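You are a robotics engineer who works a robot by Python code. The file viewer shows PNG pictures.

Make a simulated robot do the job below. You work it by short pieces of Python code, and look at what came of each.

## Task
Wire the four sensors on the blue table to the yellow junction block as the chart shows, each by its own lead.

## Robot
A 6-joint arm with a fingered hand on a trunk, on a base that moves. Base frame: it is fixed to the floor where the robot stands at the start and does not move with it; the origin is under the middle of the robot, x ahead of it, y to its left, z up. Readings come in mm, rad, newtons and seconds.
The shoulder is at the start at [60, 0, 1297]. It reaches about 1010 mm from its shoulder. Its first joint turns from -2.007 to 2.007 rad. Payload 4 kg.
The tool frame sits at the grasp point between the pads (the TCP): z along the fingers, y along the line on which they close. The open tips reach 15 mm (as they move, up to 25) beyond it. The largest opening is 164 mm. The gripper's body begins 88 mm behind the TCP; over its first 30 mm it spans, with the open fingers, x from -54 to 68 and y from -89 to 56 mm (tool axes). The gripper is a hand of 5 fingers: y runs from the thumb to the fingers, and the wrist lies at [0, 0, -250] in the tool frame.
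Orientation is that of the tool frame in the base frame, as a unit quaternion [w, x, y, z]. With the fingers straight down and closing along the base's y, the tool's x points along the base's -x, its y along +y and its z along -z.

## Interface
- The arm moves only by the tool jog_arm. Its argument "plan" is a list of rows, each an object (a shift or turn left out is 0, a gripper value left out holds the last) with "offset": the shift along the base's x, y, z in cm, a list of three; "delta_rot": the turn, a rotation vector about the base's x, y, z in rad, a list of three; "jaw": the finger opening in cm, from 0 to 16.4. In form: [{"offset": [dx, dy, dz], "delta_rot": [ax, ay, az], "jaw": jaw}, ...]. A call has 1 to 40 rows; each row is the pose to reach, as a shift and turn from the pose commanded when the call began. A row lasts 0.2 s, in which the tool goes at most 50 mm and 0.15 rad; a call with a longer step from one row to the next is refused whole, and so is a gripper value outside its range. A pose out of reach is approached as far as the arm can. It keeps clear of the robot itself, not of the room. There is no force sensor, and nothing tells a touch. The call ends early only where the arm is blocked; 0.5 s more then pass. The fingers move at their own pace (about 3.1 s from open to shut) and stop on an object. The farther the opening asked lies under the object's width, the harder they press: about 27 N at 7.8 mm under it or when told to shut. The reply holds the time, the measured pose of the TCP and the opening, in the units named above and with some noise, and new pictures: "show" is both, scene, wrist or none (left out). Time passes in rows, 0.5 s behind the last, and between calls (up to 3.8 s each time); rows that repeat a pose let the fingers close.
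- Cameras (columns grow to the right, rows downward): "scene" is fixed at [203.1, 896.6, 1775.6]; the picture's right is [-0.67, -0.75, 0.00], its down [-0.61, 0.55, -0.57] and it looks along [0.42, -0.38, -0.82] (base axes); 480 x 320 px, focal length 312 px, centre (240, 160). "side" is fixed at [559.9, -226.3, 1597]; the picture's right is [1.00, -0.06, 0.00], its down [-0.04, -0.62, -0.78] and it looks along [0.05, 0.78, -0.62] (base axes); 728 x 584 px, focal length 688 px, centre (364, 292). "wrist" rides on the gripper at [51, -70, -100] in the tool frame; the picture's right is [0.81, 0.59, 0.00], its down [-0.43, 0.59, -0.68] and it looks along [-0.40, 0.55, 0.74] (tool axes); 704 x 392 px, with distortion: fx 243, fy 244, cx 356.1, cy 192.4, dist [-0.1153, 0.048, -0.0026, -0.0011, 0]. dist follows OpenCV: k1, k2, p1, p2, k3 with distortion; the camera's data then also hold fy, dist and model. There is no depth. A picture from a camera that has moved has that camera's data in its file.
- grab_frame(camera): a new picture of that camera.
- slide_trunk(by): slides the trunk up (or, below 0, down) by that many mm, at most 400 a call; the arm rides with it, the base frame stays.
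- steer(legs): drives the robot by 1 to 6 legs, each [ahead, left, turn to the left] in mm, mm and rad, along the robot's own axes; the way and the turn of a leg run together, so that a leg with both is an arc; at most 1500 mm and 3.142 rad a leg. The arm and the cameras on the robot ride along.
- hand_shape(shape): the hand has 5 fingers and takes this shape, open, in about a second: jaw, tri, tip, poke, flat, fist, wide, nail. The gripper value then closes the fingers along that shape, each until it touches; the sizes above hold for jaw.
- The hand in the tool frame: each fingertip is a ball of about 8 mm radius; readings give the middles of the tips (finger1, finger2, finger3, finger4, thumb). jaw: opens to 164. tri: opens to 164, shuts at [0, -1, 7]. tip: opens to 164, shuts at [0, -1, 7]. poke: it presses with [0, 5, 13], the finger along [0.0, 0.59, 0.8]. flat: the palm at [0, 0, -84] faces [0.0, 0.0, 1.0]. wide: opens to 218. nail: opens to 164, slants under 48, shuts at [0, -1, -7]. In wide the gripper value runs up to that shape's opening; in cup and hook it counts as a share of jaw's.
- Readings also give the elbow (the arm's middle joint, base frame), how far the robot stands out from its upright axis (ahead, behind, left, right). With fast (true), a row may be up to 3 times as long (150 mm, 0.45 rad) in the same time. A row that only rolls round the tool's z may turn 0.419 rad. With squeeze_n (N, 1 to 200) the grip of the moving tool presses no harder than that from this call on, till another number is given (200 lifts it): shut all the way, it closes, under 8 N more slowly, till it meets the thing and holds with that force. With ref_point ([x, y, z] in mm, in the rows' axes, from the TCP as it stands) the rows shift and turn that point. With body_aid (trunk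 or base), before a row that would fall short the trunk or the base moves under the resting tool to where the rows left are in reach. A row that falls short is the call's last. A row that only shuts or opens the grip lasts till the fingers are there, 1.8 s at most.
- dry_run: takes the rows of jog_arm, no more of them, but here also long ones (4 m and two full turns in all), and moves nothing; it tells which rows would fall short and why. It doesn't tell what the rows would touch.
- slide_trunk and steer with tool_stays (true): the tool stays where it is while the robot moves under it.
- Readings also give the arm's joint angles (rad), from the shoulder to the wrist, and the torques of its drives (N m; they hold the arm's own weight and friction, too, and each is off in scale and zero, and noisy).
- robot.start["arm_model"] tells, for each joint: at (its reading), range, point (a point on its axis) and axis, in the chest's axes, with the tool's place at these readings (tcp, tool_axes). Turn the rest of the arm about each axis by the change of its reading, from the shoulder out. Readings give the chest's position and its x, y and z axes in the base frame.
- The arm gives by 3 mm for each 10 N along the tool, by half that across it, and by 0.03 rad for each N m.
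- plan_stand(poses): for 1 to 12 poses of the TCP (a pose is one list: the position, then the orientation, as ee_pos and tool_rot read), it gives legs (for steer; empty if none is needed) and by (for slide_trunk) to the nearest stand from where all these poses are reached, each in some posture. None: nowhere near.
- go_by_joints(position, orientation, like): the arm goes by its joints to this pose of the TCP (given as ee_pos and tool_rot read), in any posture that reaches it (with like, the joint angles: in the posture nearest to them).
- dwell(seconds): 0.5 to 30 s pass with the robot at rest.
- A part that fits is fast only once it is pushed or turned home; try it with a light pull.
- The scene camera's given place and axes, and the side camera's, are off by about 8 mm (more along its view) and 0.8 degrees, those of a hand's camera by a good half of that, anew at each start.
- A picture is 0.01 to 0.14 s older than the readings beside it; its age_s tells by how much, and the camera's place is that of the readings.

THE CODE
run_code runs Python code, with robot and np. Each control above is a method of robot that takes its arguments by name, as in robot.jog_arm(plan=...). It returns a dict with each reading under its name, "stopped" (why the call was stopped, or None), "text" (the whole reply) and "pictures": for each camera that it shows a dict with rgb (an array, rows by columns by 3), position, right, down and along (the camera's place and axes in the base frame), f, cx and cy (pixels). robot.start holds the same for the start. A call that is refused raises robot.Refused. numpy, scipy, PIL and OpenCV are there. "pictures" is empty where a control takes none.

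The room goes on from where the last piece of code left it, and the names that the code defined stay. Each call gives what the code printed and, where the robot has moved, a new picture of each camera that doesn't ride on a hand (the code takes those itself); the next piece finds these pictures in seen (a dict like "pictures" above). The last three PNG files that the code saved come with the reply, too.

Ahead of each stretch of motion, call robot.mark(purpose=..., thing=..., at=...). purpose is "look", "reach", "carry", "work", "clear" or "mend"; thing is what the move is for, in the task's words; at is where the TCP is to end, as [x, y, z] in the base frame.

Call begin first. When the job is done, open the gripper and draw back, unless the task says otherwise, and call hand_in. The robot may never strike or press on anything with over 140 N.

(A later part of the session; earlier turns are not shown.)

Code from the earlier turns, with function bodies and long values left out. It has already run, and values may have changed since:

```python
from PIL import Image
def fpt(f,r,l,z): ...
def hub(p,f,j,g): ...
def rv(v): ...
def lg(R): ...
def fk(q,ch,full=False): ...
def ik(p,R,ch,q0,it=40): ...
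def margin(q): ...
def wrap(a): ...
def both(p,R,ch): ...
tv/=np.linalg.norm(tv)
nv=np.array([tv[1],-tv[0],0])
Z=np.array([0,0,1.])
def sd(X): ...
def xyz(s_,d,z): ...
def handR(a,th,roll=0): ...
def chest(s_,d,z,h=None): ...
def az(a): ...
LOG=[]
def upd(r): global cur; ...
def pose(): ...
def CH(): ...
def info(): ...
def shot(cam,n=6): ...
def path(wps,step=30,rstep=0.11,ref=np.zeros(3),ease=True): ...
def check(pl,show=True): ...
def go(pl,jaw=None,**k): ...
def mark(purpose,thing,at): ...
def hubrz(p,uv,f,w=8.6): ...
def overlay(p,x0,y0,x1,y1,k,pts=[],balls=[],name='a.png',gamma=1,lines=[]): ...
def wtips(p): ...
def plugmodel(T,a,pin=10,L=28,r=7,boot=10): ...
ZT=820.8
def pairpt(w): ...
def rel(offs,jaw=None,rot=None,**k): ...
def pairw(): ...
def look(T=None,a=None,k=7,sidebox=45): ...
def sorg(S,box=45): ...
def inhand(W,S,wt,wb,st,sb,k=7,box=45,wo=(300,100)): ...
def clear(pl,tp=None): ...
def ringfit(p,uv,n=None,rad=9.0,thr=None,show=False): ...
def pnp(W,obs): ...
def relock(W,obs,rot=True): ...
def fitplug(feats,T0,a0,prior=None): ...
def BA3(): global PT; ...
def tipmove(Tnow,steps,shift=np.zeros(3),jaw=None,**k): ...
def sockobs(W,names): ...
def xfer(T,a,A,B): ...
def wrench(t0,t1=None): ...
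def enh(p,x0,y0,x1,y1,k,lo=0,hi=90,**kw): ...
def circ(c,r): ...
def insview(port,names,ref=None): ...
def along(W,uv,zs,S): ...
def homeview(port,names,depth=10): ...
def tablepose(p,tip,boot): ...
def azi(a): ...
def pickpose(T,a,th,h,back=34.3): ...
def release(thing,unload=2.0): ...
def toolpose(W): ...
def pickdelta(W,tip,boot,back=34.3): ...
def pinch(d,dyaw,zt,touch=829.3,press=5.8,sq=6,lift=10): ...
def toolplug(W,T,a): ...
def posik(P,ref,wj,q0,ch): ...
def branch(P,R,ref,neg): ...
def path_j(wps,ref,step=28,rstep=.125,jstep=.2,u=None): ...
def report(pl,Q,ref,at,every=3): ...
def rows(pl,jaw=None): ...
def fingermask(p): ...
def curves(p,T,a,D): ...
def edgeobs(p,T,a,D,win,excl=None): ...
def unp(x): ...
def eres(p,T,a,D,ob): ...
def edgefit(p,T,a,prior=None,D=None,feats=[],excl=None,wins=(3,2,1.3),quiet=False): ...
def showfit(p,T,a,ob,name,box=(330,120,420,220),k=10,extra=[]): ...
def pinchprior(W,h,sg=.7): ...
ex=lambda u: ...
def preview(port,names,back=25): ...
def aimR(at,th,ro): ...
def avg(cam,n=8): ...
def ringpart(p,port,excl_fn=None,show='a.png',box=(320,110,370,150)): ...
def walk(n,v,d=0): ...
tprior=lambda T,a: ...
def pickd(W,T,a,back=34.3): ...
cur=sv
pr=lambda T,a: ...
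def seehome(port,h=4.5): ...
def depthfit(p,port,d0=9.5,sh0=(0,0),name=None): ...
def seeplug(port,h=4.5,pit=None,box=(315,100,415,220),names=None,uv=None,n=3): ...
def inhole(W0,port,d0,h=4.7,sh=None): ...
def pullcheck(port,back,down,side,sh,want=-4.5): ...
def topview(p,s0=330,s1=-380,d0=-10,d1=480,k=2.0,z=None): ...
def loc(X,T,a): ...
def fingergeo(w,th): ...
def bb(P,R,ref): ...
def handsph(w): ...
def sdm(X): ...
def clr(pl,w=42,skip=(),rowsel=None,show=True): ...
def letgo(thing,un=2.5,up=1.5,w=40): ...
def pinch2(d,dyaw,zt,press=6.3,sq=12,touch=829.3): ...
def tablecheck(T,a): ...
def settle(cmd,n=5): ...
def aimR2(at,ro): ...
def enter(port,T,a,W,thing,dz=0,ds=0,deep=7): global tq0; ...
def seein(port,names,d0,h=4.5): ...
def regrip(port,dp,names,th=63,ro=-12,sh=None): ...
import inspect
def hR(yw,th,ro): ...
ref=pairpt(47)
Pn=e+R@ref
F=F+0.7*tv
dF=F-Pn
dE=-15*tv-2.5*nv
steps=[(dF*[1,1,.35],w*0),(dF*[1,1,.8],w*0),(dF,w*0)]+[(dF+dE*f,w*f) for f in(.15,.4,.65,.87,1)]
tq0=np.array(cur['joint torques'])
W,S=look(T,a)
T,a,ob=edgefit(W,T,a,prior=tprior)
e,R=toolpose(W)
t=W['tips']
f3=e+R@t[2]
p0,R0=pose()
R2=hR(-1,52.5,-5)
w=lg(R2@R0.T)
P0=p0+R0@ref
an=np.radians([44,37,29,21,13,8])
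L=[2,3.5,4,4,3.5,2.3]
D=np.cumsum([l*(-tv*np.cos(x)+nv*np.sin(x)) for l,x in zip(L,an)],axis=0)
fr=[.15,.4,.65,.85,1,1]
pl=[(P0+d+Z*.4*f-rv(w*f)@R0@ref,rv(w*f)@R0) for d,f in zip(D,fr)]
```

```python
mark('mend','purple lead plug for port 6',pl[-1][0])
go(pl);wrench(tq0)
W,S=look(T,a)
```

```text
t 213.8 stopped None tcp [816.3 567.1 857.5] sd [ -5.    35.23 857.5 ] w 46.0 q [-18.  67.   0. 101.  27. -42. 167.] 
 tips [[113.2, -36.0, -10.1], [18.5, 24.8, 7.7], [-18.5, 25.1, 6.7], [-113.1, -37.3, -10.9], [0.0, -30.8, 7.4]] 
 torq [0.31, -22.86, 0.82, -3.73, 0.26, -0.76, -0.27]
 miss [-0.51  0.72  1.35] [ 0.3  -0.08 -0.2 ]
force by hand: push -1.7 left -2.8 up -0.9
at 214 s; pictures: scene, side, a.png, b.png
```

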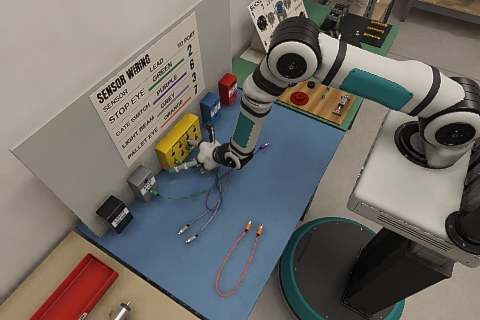

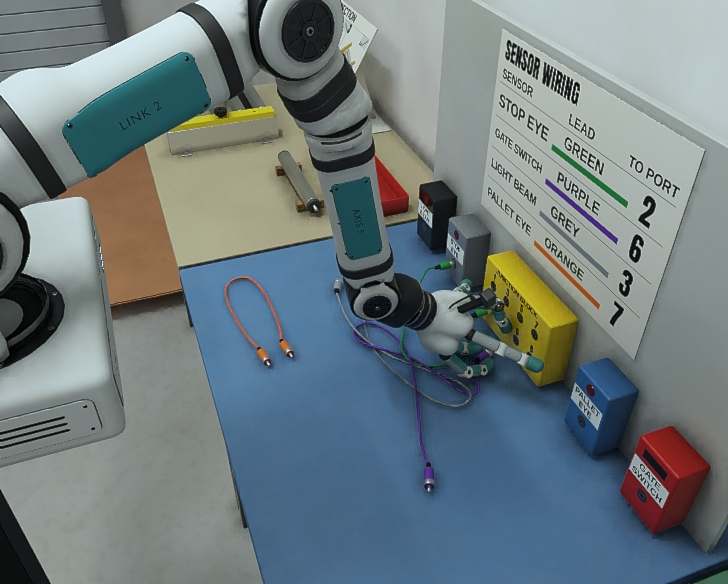

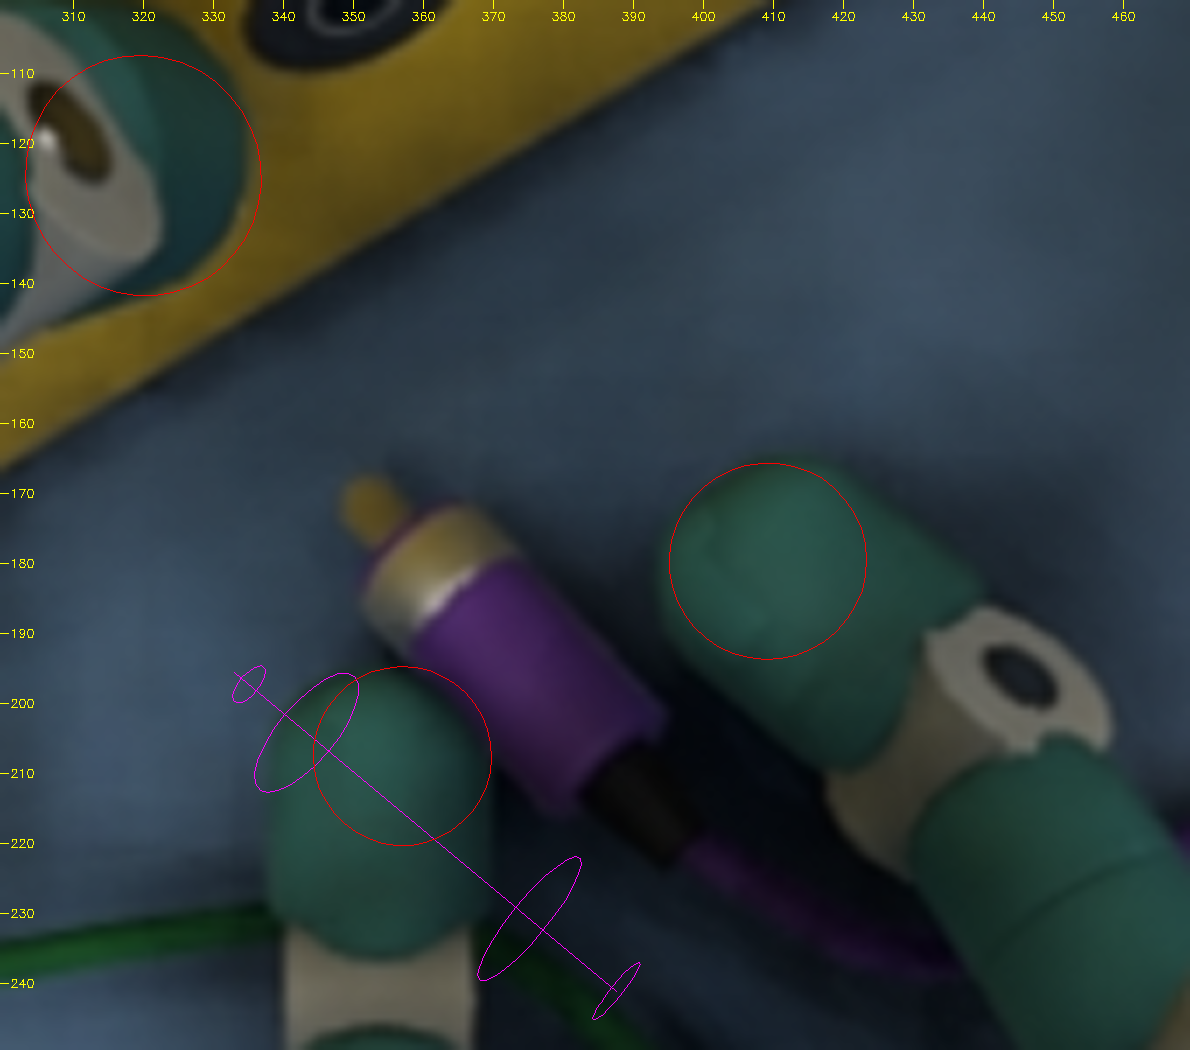

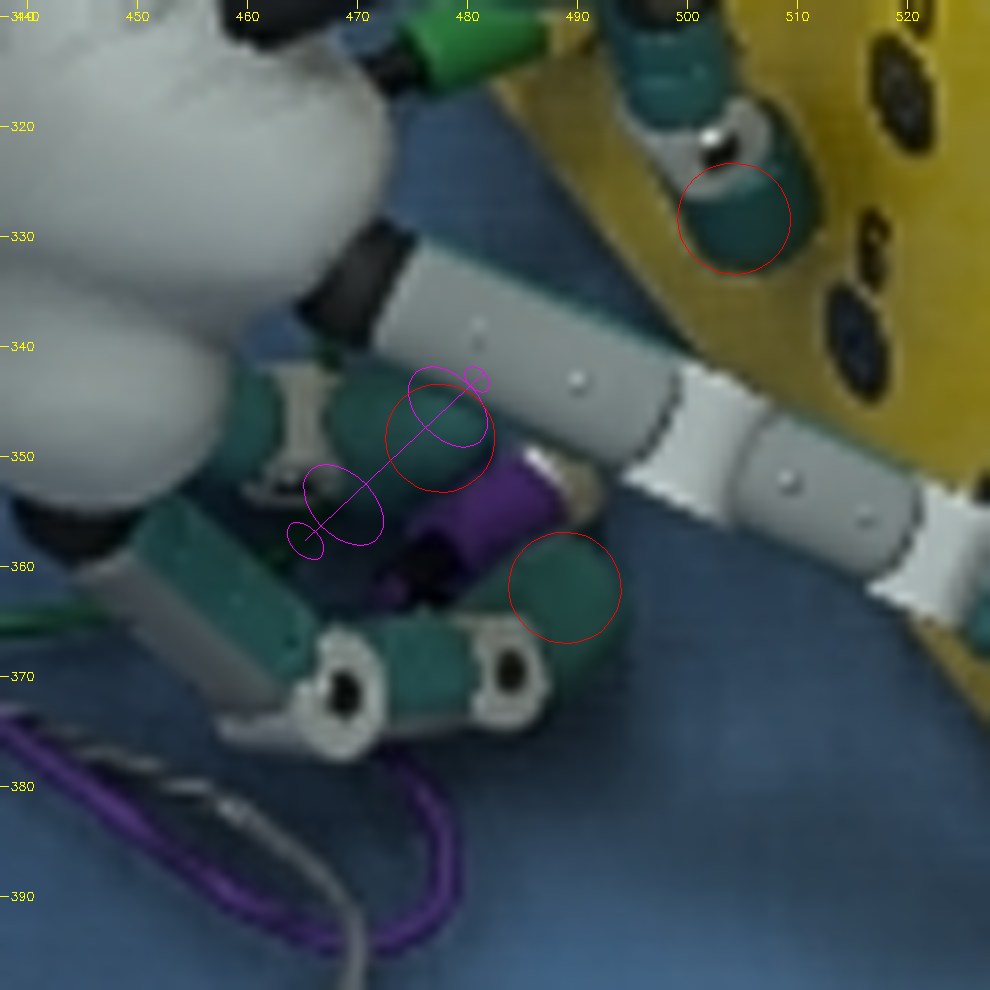

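```python
T,a=tablepose(W,(349.5,168.5),(397.5,221));T,a,ob=edgefit(W,T,a,prior=tprior)
e,R=toolpose(W);t=W['tips'];print([sd(e+R@x).round(1) for x in t])
f3=e+R@t[2];print('f3 behind tip',(T-f3)@a,'left',(f3-T)@np.cross(Z,a))
Image.fromarray(topview(W,s0=100,s1=-100,d0=-10,d1=160,k=5,z=ZT+5)).save('a.png')
Pp=T-36*a;Pp[2]=829
for th in(42,46,50):
 for ro in(0,-2,-4):
  print(th,ro,[(yw,bb(Pp,hR(yw,th,ro),pairpt(20))[1][5]) for yw in(18,12,6,0,-5,-10)])
```

```text
tip [  7.82  17.58 827.8 ] len 47.2 az rel 18.9
fit: tip [  8.06  17.76 827.6 ] yaw 19.2 pitch 0.0 n 55 rms 0.17 sig [0.13 0.17 0.1 ] [0.32 0.17]
[array([-113.9,   22.6,  900.8]), array([-24. ,  43.4, 833.9]), array([ 12.9,  43.6, 831.2]), array([111.7,  17.6, 883.3]), array([ -2.6,   9.4, 876.6])]
f3 behind tip 22.776178450016527 left 13.048451238497895
42 0 [(18, -176), (12, -180), (6, 176), (0, 172), (-5, 168), (-10, 164)]
42 -2 [(18, 180), (12, 176), (6, 172), (0, 167), (-5, 164), (-10, 160)]
42 -4 [(18, 175), (12, 171), (6, 167), (0, 163), (-5, 159), (-10, 155)]
46 0 [(18, -177), (12, -180), (6, 177), (0, 174), (-5, 171), (-10, 168)]
46 -2 [(18, 179), (12, 176), (6, 173), (0, 170), (-5, 167), (-10, 164)]
46 -4 [(18, 176), (12, 173), (6, 170), (0, 166), (-5, 163), (-10, 160)]
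50 0 [(18, -178), (12, -180), (6, 178), (0, 176), (-5, 173), (-10, 171)]
50 -2 [(18, 179), (12, 177), (6, 175), (0, 172), (-5, 170), (-10, 167)]
50 -4 [(18, 176), (12, 174), (6, 171), (0, 169), (-5, 167), (-10, 164)]
at 214 s; pictures: a.png
```

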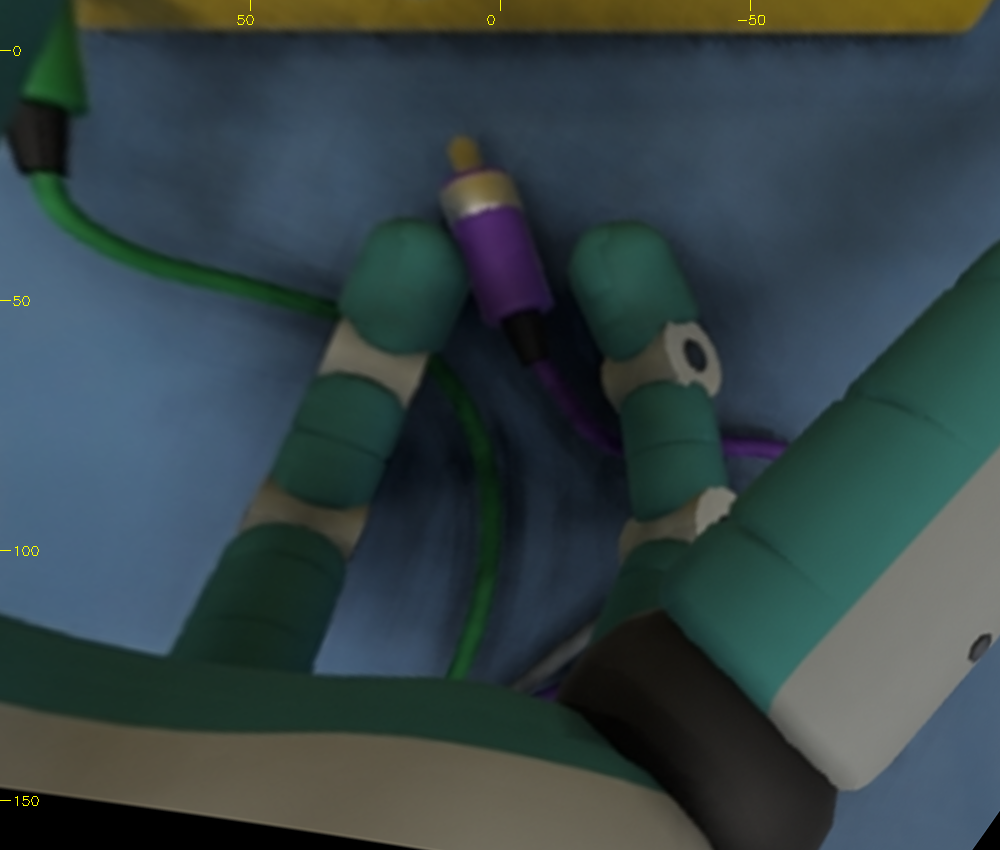

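```python
p0,R0=pose();R2=hR(-1,46.5,-3.5);w=lg(R2@R0.T)
P0=p0+R0@ref
D=[(-.3,2.5,.9,.5),(2,5,.9,1),(7,6.5,.7,1),(14,7.5,.6,1),(21,8,.6,1),(27,8.3,.6,1),(30,8.5,.6,1)]
pl=[(P0-x*tv-y*nv+z*Z-rv(w*f)@R0@ref,rv(w*f)@R0) for x,y,z,f in D]
m,Q=check(pl);clr(pl,46);print(sd(P0))
for p,R in pl:
    C,rad,tag=handsph(46);X=sdm(p+C@R.T);i=np.where(tag=='f3')[0];print((X[i[0],2]-rad[i[0]]-ZT).round(1),(X[i[3],2]-rad[i[3]]-ZT).round(1),end=' | ')
```

```text
rows 7 margin deg 3.5 err 0.0 max dq 0.07 min|j6| 34.0 end q [-14.  64.   0. 103.  23. -35. 168.] wrist min d,z 219.0 1020.0
clear: {'table': (3.4, 6, 'f3'), 'block': (4.7, 0, 'th'), 'plug_p2': (8.8, 6, 'f4')}
[ -6.77  45.56 833.38]
3.5 4.8 | 3.7 6.1 | 3.5 5.9 | 3.4 5.8 | 3.4 5.8 | 3.4 5.8 | 3.4 5.8 |
at 214 s; pictures: none, as the robot has not moved
```

```python
mark('mend','purple lead plug for port 6',pl[-1][0])
go(pl);wrench(tq0)
W,S=look(T,a)
```

```text
t 215.6 stopped None tcp [818.5 536.1 855.7] sd [-35.29  42.16 855.7 ] w 46.0 q [-13.  64.   0. 103.  23. -35. 168.] 
 tips [[113.2, -36.0, -10.1], [18.5, 24.8, 7.7], [-16.9, 27.3, 5.9], [-113.1, -37.3, -10.9], [0.0, -30.8, 7.4]] 
 torq [-1.5, -24.72, 0.78, -5.28, -0.02, -1.08, -0.12]
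 miss [-1.    0.01 -1.2 ] [-0.28 -0.13  0.05]
force by hand: push -0.4 left -0.2 up 0.2
at 216 s; pictures: scene, side, a.png, b.png
```

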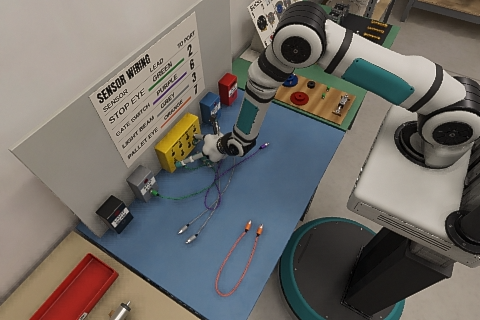

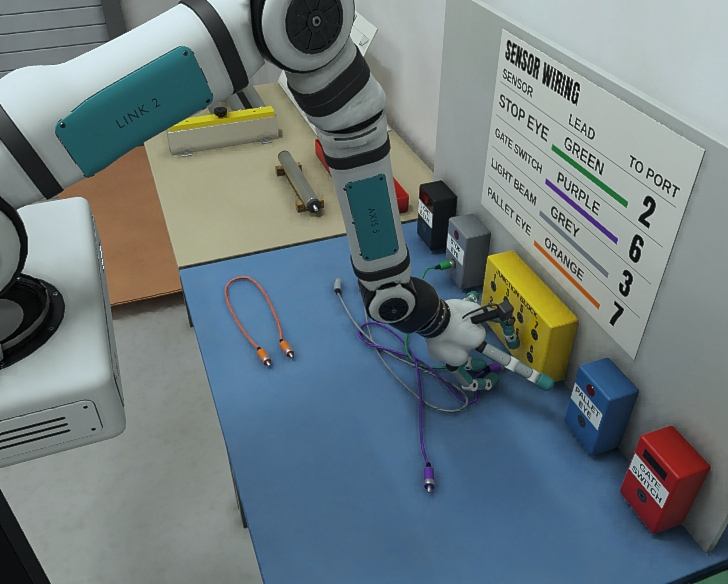

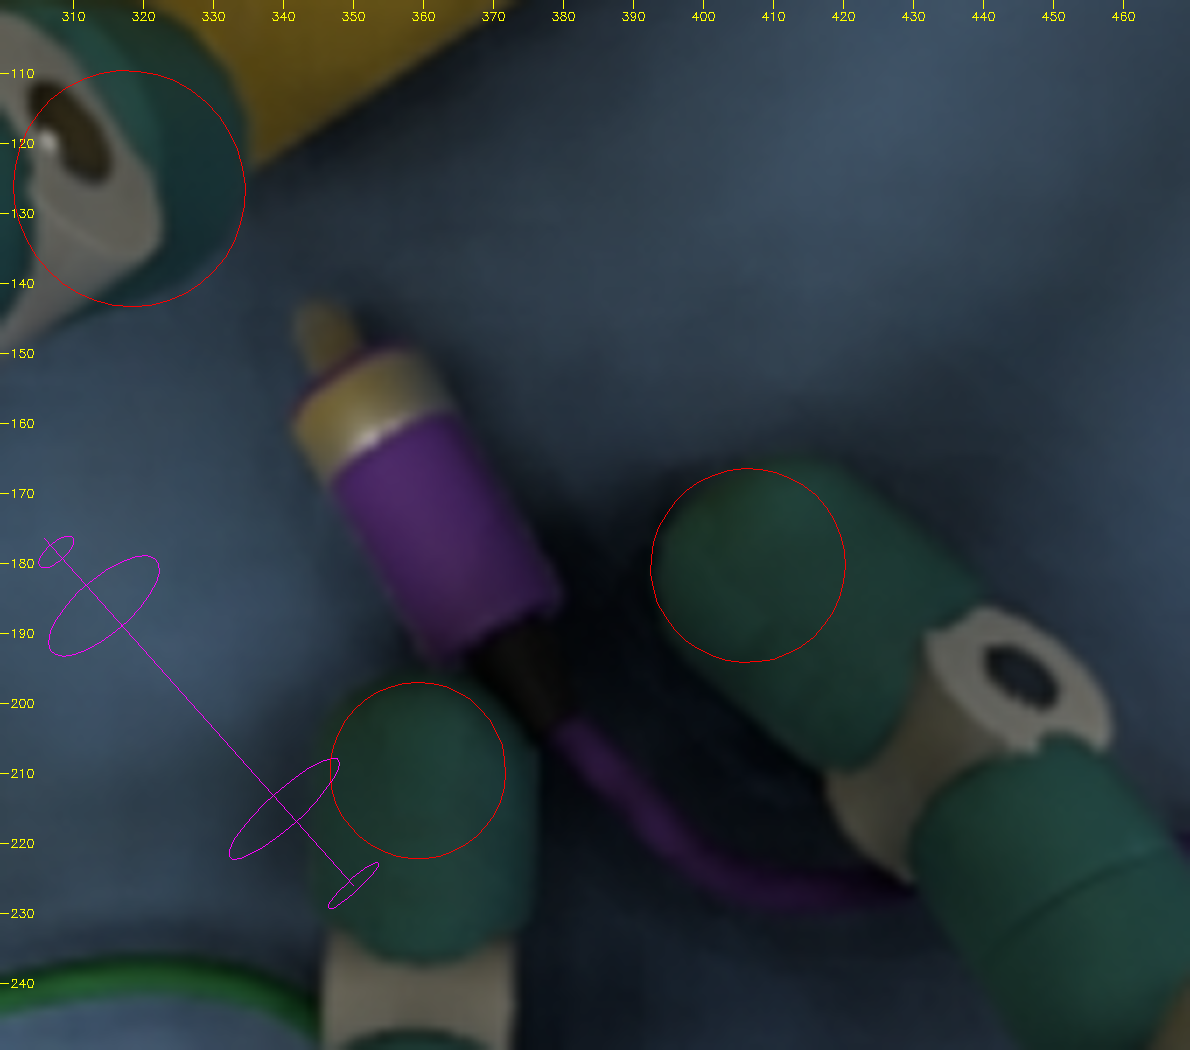

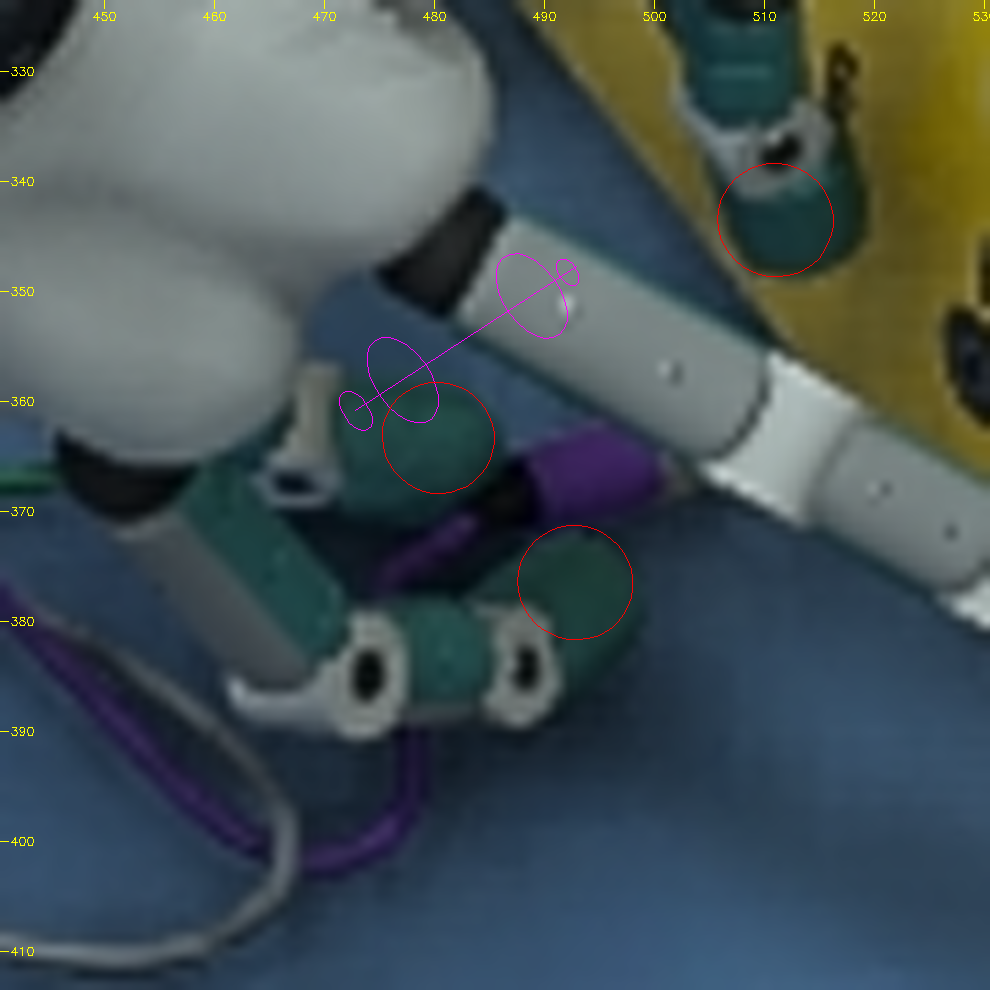

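```python
T,a=tablepose(W,(344,142.5),(379.5,203));T,a,ob=edgefit(W,T,a,prior=tprior)
e,R=toolpose(W);t=W['tips'];print([sd(e+R@x).round(1) for x in t])
f3=e+R@t[2];print('f3 behind tip',(T-f3)@a,'left',(f3-T)@np.cross(Z,a))
Image.fromarray(topview(W,s0=100,s1=-100,d0=-10,d1=160,k=5,z=ZT+5)).save('a.png')
Pp=T-36*a;Pp[2]=829
for th in(46,50,53):
 for ro in(-3,-4.5,-6,-8):
  print(th,ro,[(yw,bb(Pp,hR(yw,th,ro),pairpt(20))[1][5]) for yw in(9,6,3,0,-3)])
```

```text
tip [-28.7  11.1 827.8] len 46.7 az rel 5.1
fit: tip [-27.82  11.08 827.63] yaw 5.6 pitch -0.0 n 63 rms 0.17 sig [0.09 0.16 0.11] [0.31 0.17]
[array([-147. ,   26.2,  896.8]), array([-55.7,  53.4, 834.2]), array([-20.4,  55.8, 831.3]), array([ 78.9,  21.9, 883.3]), array([-35.2,  15.1, 873.5])]
f3 behind tip 43.80596593719668 left 11.799349886201808
46 -3 [(9, 174), (6, 173), (3, 171), (0, 170), (-3, 168)]
46 -4.5 [(9, 171), (6, 170), (3, 168), (0, 167), (-3, 165)]
46 -6 [(9, 169), (6, 167), (3, 166), (0, 164), (-3, 162)]
46 -8 [(9, 165), (6, 164), (3, 162), (0, 160), (-3, 158)]
50 -3 [(9, 175), (6, 174), (3, 173), (0, 172), (-3, 170)]
50 -4.5 [(9, 173), (6, 172), (3, 170), (0, 169), (-3, 168)]
50 -6 [(9, 170), (6, 169), (3, 168), (0, 167), (-3, 165)]
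50 -8 [(9, 167), (6, 166), (3, 165), (0, 164), (-3, 162)]
53 -3 [(9, 176), (6, 175), (3, 174), (0, 173), (-3, 172)]
53 -4.5 [(9, 173), (6, 173), (3, 172), (0, 171), (-3, 170)]
53 -6 [(9, 171), (6, 170), (3, 169), (0, 168), (-3, 167)]
53 -8 [(9, 168), (6, 167), (3, 166), (0, 165), (-3, 164)]
at 216 s; pictures: a.png
```

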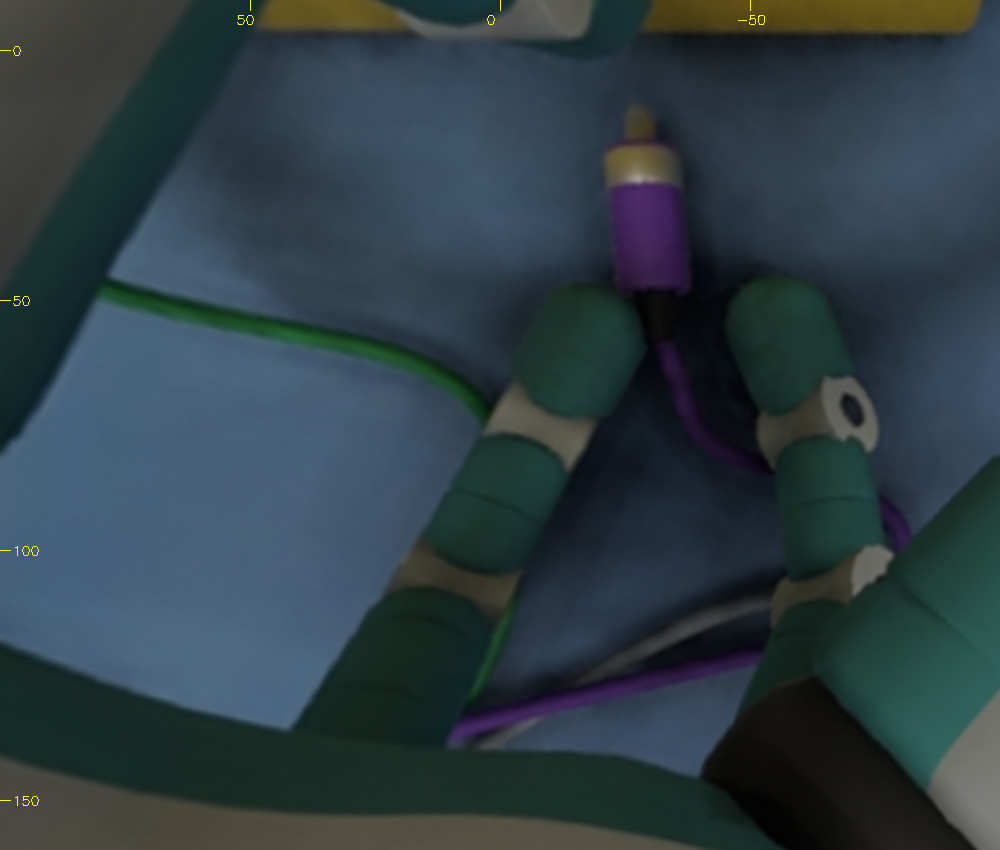

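```python
print(type(LOG),len(LOG));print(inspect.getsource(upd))
for r in LOG:
    try:
        t=np.array(r['fingertips']) if isinstance(r,dict) else None
    except Exception as e: print(e);break
    if t is None: print(r);break
    if r['width']<34: print(r['time_s'],'w',r['width'],'z',round(r['ee_pos'][2]),'f4',t[3].round().astype(int),'f2',t[1].round(1),'f3',t[2].round(1),'th',t[4,1:].round(1))
```

```text
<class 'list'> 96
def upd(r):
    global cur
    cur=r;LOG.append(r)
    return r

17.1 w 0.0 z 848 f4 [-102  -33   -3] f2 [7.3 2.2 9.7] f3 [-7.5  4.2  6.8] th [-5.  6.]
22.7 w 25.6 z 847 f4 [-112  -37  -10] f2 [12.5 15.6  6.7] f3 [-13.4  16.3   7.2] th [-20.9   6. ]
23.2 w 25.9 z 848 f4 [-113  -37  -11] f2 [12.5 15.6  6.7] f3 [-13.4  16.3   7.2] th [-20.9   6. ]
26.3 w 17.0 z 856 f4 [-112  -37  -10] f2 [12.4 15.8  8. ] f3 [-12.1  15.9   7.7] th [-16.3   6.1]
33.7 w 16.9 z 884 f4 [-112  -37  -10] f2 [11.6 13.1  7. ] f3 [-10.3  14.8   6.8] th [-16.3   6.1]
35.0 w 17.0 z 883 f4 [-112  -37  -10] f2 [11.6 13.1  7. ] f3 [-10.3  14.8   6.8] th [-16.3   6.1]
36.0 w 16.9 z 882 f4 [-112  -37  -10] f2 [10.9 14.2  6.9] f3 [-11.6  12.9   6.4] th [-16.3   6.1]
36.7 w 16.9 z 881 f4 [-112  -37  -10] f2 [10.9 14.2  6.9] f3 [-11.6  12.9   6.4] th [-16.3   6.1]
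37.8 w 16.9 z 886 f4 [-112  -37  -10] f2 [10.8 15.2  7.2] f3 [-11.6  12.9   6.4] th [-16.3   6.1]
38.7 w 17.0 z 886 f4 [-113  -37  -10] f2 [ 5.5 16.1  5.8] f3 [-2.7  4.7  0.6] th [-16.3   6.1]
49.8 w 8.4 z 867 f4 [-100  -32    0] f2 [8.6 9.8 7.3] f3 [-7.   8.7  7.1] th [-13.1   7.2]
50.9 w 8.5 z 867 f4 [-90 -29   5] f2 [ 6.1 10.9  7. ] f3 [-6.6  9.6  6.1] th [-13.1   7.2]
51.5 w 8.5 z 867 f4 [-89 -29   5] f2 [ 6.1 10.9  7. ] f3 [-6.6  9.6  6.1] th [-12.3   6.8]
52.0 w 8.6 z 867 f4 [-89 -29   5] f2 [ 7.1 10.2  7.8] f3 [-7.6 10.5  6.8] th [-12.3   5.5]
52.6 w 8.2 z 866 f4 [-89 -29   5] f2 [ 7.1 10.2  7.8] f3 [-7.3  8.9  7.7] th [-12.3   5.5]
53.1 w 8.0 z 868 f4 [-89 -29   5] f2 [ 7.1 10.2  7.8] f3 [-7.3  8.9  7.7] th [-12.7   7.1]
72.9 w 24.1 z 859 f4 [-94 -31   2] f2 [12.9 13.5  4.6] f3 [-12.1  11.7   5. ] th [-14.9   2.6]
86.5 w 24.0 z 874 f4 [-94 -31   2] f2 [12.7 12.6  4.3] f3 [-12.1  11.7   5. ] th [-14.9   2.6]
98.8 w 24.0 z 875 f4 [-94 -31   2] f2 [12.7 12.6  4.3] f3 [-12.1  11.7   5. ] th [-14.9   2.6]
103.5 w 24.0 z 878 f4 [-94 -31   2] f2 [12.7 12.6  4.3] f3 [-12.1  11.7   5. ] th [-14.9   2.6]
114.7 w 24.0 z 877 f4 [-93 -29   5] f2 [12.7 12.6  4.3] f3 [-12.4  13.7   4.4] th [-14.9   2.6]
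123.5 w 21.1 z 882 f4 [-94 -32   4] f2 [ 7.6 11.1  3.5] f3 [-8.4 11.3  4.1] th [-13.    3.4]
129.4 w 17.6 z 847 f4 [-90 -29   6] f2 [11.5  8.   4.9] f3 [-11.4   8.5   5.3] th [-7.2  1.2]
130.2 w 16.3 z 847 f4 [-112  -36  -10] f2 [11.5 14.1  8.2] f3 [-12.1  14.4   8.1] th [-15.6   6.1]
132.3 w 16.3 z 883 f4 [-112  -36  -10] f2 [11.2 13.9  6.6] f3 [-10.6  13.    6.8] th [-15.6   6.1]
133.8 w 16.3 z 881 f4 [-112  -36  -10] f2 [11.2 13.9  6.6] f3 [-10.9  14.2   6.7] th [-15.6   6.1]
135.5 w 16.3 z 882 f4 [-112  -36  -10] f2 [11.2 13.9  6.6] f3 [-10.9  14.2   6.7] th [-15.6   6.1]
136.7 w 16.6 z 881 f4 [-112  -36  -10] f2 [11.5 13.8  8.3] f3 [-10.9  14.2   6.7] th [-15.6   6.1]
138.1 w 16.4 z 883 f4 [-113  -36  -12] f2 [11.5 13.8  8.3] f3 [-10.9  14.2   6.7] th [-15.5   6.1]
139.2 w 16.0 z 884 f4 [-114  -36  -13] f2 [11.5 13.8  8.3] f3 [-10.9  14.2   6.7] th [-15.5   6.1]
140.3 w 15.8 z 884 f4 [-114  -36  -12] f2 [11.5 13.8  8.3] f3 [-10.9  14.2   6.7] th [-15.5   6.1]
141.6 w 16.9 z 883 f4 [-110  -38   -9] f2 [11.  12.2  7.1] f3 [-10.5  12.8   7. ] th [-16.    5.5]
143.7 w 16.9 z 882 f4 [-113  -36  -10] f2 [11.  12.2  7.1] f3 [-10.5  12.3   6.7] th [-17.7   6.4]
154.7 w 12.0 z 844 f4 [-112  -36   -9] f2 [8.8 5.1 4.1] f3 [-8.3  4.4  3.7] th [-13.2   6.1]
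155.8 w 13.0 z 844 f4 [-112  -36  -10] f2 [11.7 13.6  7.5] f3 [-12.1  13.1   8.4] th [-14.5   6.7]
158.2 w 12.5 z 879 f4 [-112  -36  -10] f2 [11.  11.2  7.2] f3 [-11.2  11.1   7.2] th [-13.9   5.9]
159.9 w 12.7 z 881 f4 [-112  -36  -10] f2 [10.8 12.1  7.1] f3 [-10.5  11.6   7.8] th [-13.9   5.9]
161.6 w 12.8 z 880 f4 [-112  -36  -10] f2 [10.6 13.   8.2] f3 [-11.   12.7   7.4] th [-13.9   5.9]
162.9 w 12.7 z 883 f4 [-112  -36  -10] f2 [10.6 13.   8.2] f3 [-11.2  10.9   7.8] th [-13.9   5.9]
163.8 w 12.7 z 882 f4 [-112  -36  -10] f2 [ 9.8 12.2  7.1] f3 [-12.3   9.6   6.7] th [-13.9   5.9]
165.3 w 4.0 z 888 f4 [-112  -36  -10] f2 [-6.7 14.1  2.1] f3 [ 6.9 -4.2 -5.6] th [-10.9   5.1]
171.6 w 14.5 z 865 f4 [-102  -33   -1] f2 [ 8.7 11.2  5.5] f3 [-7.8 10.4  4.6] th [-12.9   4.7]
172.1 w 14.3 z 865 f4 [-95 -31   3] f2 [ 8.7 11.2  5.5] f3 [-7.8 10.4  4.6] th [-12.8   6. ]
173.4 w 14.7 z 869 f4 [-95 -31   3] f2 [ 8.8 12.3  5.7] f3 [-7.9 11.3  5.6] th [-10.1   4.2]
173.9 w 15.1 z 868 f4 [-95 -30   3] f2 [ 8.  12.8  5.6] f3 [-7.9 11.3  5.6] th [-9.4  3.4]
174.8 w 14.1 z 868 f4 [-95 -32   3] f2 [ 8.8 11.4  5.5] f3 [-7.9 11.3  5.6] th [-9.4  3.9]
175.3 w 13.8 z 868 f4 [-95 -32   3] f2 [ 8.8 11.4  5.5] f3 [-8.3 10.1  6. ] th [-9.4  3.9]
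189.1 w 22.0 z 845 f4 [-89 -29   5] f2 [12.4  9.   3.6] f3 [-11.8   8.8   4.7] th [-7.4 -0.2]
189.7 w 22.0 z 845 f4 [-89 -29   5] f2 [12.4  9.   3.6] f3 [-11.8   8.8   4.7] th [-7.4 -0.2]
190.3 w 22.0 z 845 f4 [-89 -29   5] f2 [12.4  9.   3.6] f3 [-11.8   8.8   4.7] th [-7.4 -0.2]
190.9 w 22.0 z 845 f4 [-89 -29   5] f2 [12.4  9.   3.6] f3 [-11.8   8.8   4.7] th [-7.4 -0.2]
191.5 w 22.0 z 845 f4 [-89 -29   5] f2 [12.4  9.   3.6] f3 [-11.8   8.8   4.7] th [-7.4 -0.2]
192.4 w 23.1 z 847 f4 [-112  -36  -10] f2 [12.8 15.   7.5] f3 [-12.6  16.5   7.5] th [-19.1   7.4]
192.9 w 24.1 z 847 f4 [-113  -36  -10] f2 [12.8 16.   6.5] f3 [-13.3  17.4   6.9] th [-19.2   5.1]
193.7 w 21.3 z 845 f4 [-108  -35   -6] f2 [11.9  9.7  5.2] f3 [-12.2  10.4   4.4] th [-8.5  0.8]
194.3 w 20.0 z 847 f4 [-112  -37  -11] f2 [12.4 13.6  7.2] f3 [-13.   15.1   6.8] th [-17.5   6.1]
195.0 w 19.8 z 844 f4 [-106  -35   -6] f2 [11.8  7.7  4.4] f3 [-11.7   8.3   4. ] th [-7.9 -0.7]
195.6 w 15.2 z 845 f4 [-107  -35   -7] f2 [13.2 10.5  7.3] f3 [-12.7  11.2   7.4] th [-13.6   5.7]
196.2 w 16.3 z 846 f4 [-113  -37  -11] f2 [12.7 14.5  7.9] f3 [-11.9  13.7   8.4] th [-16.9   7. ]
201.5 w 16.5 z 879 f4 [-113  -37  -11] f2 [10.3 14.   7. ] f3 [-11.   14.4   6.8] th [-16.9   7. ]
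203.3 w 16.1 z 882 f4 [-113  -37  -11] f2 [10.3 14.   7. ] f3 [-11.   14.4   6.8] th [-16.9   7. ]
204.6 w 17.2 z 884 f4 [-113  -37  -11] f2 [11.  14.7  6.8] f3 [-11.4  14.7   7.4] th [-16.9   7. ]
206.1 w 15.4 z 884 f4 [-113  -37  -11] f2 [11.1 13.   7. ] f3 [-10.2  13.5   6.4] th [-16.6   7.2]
at 216 s; pictures: none, as the robot has not moved
```

```python
p0,R0=pose();R2=hR(4,48,-5.5);w=lg(R2@R0.T);ref=pairpt(42)
e,R=toolpose(W);Pn=e+R@ref
G=T-36.3*a;G[2]=833.8;dG=G-Pn;dG[2]=G[2]-(Pn[2]+(p0+R0@ref)[2])/2;print(sd(Pn),sd(G),dG@tv,dG@nv,dG[2])
P0=p0+R0@ref
pl=[(P0+(dG@tv)*fs*tv+(dG@nv)*fd*nv+dG[2]*fs*Z-rv(w*f)@R0@ref,rv(w*f)@R0) for fs,fd,f in((.5,.1,.3),(.9,.55,.7),(1,1,1))]
m,Q=check(pl);clr(pl,42)
for s_,d_,yw,ro in((-120,90,-20,-2),(-120,90,-25,-1),(-110,100,-25,-1)):
    print(bb(xyz(s_,d_,829),hR(yw,50,ro),pairpt(20)))
```

```text
[-37.12  53.06 834.79] [-31.37  47.21 833.8 ] 5.749440211602075 5.845515238439933 -0.719672794865005
rows 3 margin deg 4.0 err 0.0 max dq 0.04 min|j6| 36.0 end q [-13.  65.   0. 103.  18. -37. 168.] wrist min d,z 224.0 1022.0
clear: {'table': (2.1, 2, 'f3'), 'block': (6.3, 2, 'th'), 'plug_p2': (8.6, 0, 'f4')}
[[-11, 66, 109, -144, 46, -6], [-11, 66, 109, 36, -46, 174]]
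[[-13, 66, 108, -138, 45, -7], [-13, 66, 108, 42, -45, 173]]
[[-14, 66, 109, -136, 46, -6], [-14, 66, 109, 44, -46, 174]]
at 216 s; pictures: none, as the robot has not moved
```

```python
mark('reach','purple lead plug for port 6',pl[-1][0])
go(pl,[46,44,42],squeeze_n=12)
W,S=look(T,a)
T,a,ob=edgefit(W,T,a,prior=tprior,wins=(6,3,2,1.3))
e,R=toolpose(W);t=W['tips'];print([sd(e+R@x).round(1) for x in t])
d,dyaw,zt=pickd(W,T,a)
for s_,d_,yw,ro in((-105,70,-8,-5),(-105,70,-12,-4),(-100,75,-15,-4)):
    print(bb(xyz(s_,d_,829),hR(yw,48,ro),pairpt(20)))
```

```text
t 216.8 stopped None tcp [821.8 544.  854.5] sd [-28.7  36.7 854.5] w 40.6 q [-13.  65.   0. 103.  17. -37. 168.] 
 tips [[113.2, -36.0, -10.1], [16.8, 23.2, 6.0], [-17.0, 23.7, 6.8], [-113.6, -37.0, -10.8], [-0.5, -27.2, 6.2]] 
 torq [-1.2, -25.67, 0.73, -5.06, -0.13, -1.1, -0.06]
 miss [ 0.56 -0.62 -0.71] [ 0.27  0.1  -0.13]
fit: tip [-27.79   9.16 827.64] yaw 3.2 pitch -0.0 n 57 rms 0.28 sig [0.1  0.19 0.11] [0.36 0.17]
[array([-136.3,   10.3,  899.8]), array([-47.6,  43.9, 836.1]), array([-14.1,  45.9, 831.9]), array([ 89.1,  25.3, 879.4]), array([-24.6,  11.5, 871.6])]
shift along -0.5 left 1.1 yaw -0.9 pair z 833.4 833.9
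[[-9, 65, 107, -155, 42, -11], [-9, 65, 107, 25, -42, 169]]
[[-10, 66, 107, -150, 41, -11], [-10, 66, 107, 30, -41, 169]]
[[-12, 66, 106, -145, 42, -11], [-12, 66, 106, 35, -42, 169]]
at 217 s; pictures: scene, side, a.png, b.png
```

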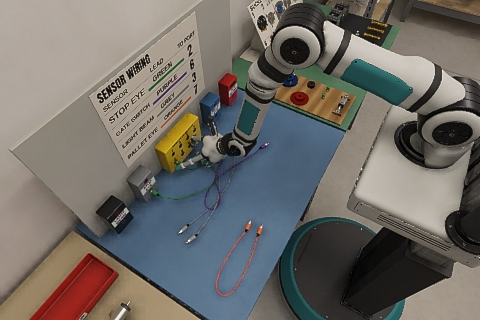

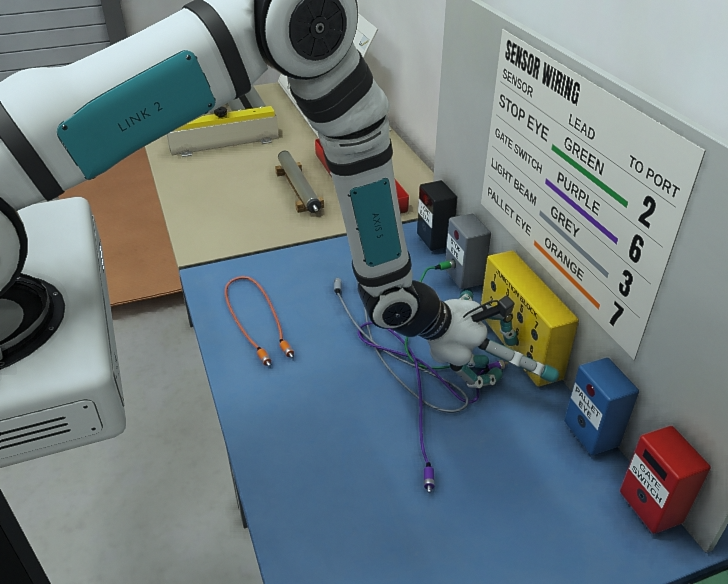

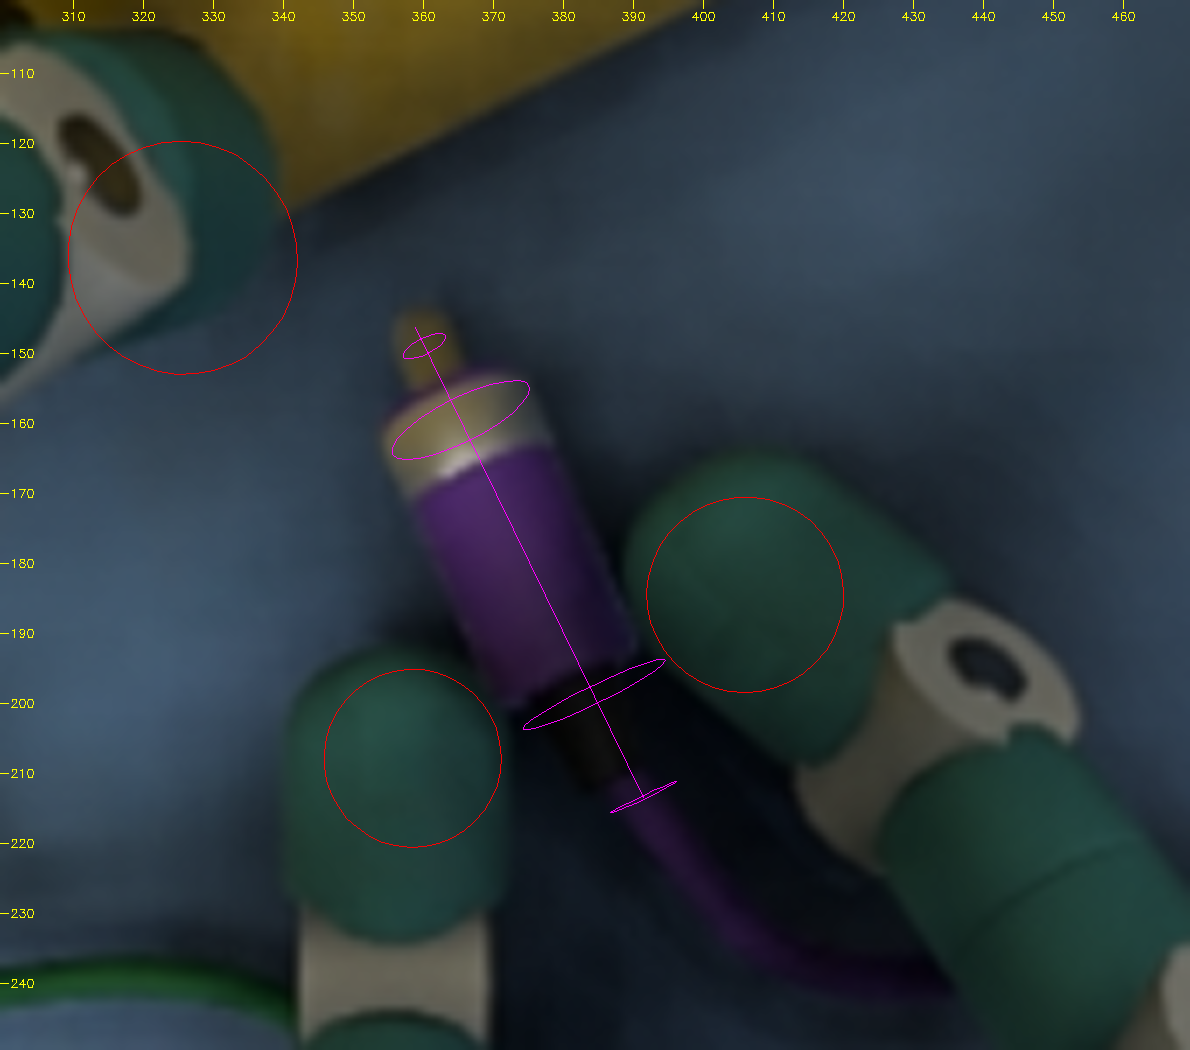

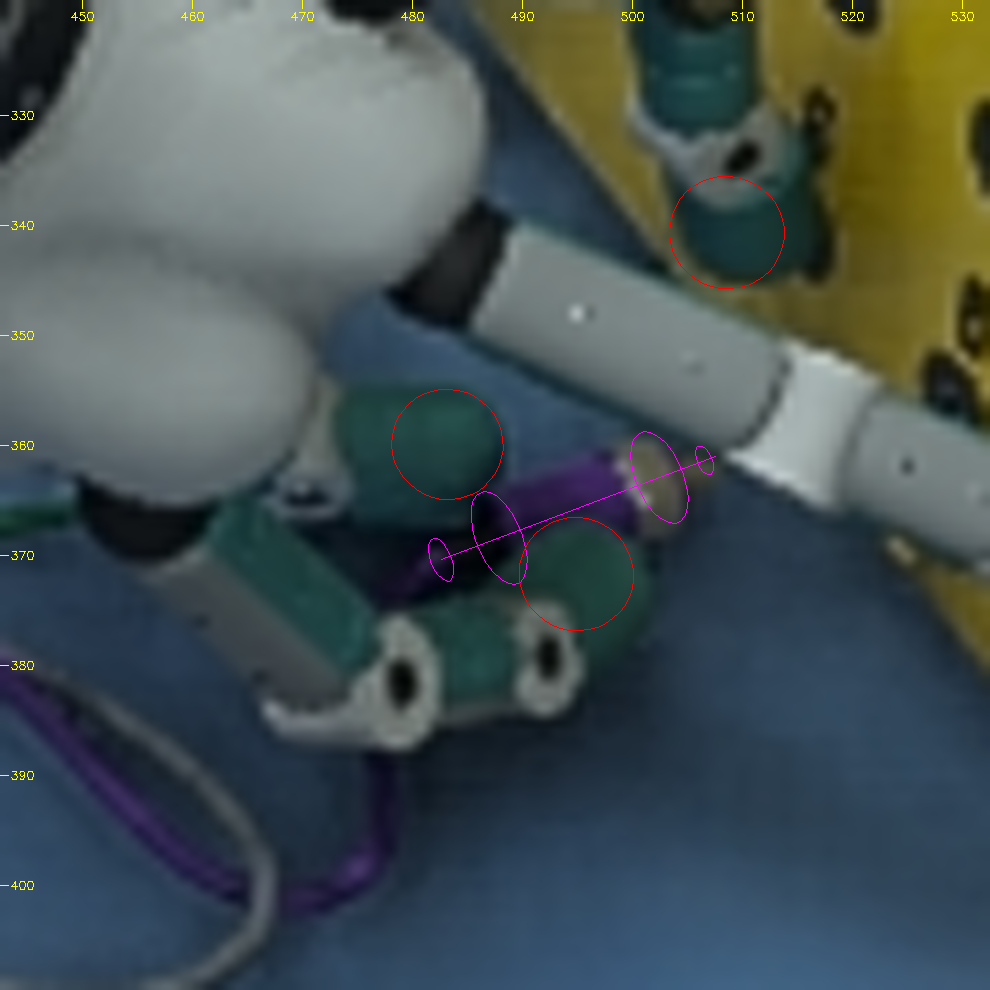

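```python
p0,R0=pose();ref=pairpt(42);P0=p0+R0@ref;h=zt-829.3
w1=Z*dyaw;R2=hR(-10,48,-5);w2=lg(R2@R0.T)
dd=d+0.3*a
S_=[(dd*.8-Z*(h+.3),w1,37),(dd-Z*(h+2.8),w1,30),(dd-Z*(h+4.4),w1,22)]
B=dd-Z*(h+4.4)
for up,bk,rt,f in((9,9,0,0),(21,21,8,.15),(23,29,27,.45),(17,31,50,.75),(9,31,66,.95),(3,31,71,1),(0,31,72,1)):
    S_.append((B+up*Z-bk*nv-rt*tv,w1+(w2-w1)*f,22))
pl=[(P0+x-rv(w_)@R0@ref,rv(w_)@R0) for x,w_,j in S_];jw=[j for x,w_,j in S_]
m,Q=check(pl);clr(pl,[37,30]+[26]*8);print([np.degrees(q[6]).round() for q in Q])
if m>np.radians(2):
    mark('mend','purple lead plug for port 6',pl[-1][0])
    go(pl,jw,squeeze_n=12)
    W,S=look()
```

```text
rows 10 margin deg 3.4 err 0.0 max dq 0.06 min|j6| 37.0 end q [-10.  65.   0. 107.  28. -42. 169.] wrist min d,z 223.0 1013.0
clear: {'table': (-1.8, 2, 'f3'), 'block': (7.7, 0, 'th'), 'plug_p2': (3.3, 2, 'f4')}
[np.float64(168.0), np.float64(168.0), np.float64(168.0), np.float64(168.0), np.float64(168.0), np.float64(168.0), np.float64(168.0), np.float64(168.0), np.float64(168.0), np.float64(169.0)]
t 219.3 stopped None tcp [813.2 464.8 847.2] sd [-101.95   68.02  847.2 ] w 22.1 q [-10.  65.   0. 107.  28. -41. 168.] 
 tips [[111.7, -37.7, -9.8], [11.4, 14.9, 6.5], [-12.0, 13.2, 5.7], [-113.6, -37.0, -10.8], [-0.1, -18.7, 6.4]] 
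 torq [0.13, -22.89, 0.94, -4.04, -0.02, -0.7, -0.12]
 miss [-0.47  0.24  1.16] [-0.23  0.33  0.14]
at 219 s; pictures: scene, side, a.png, b.png
```

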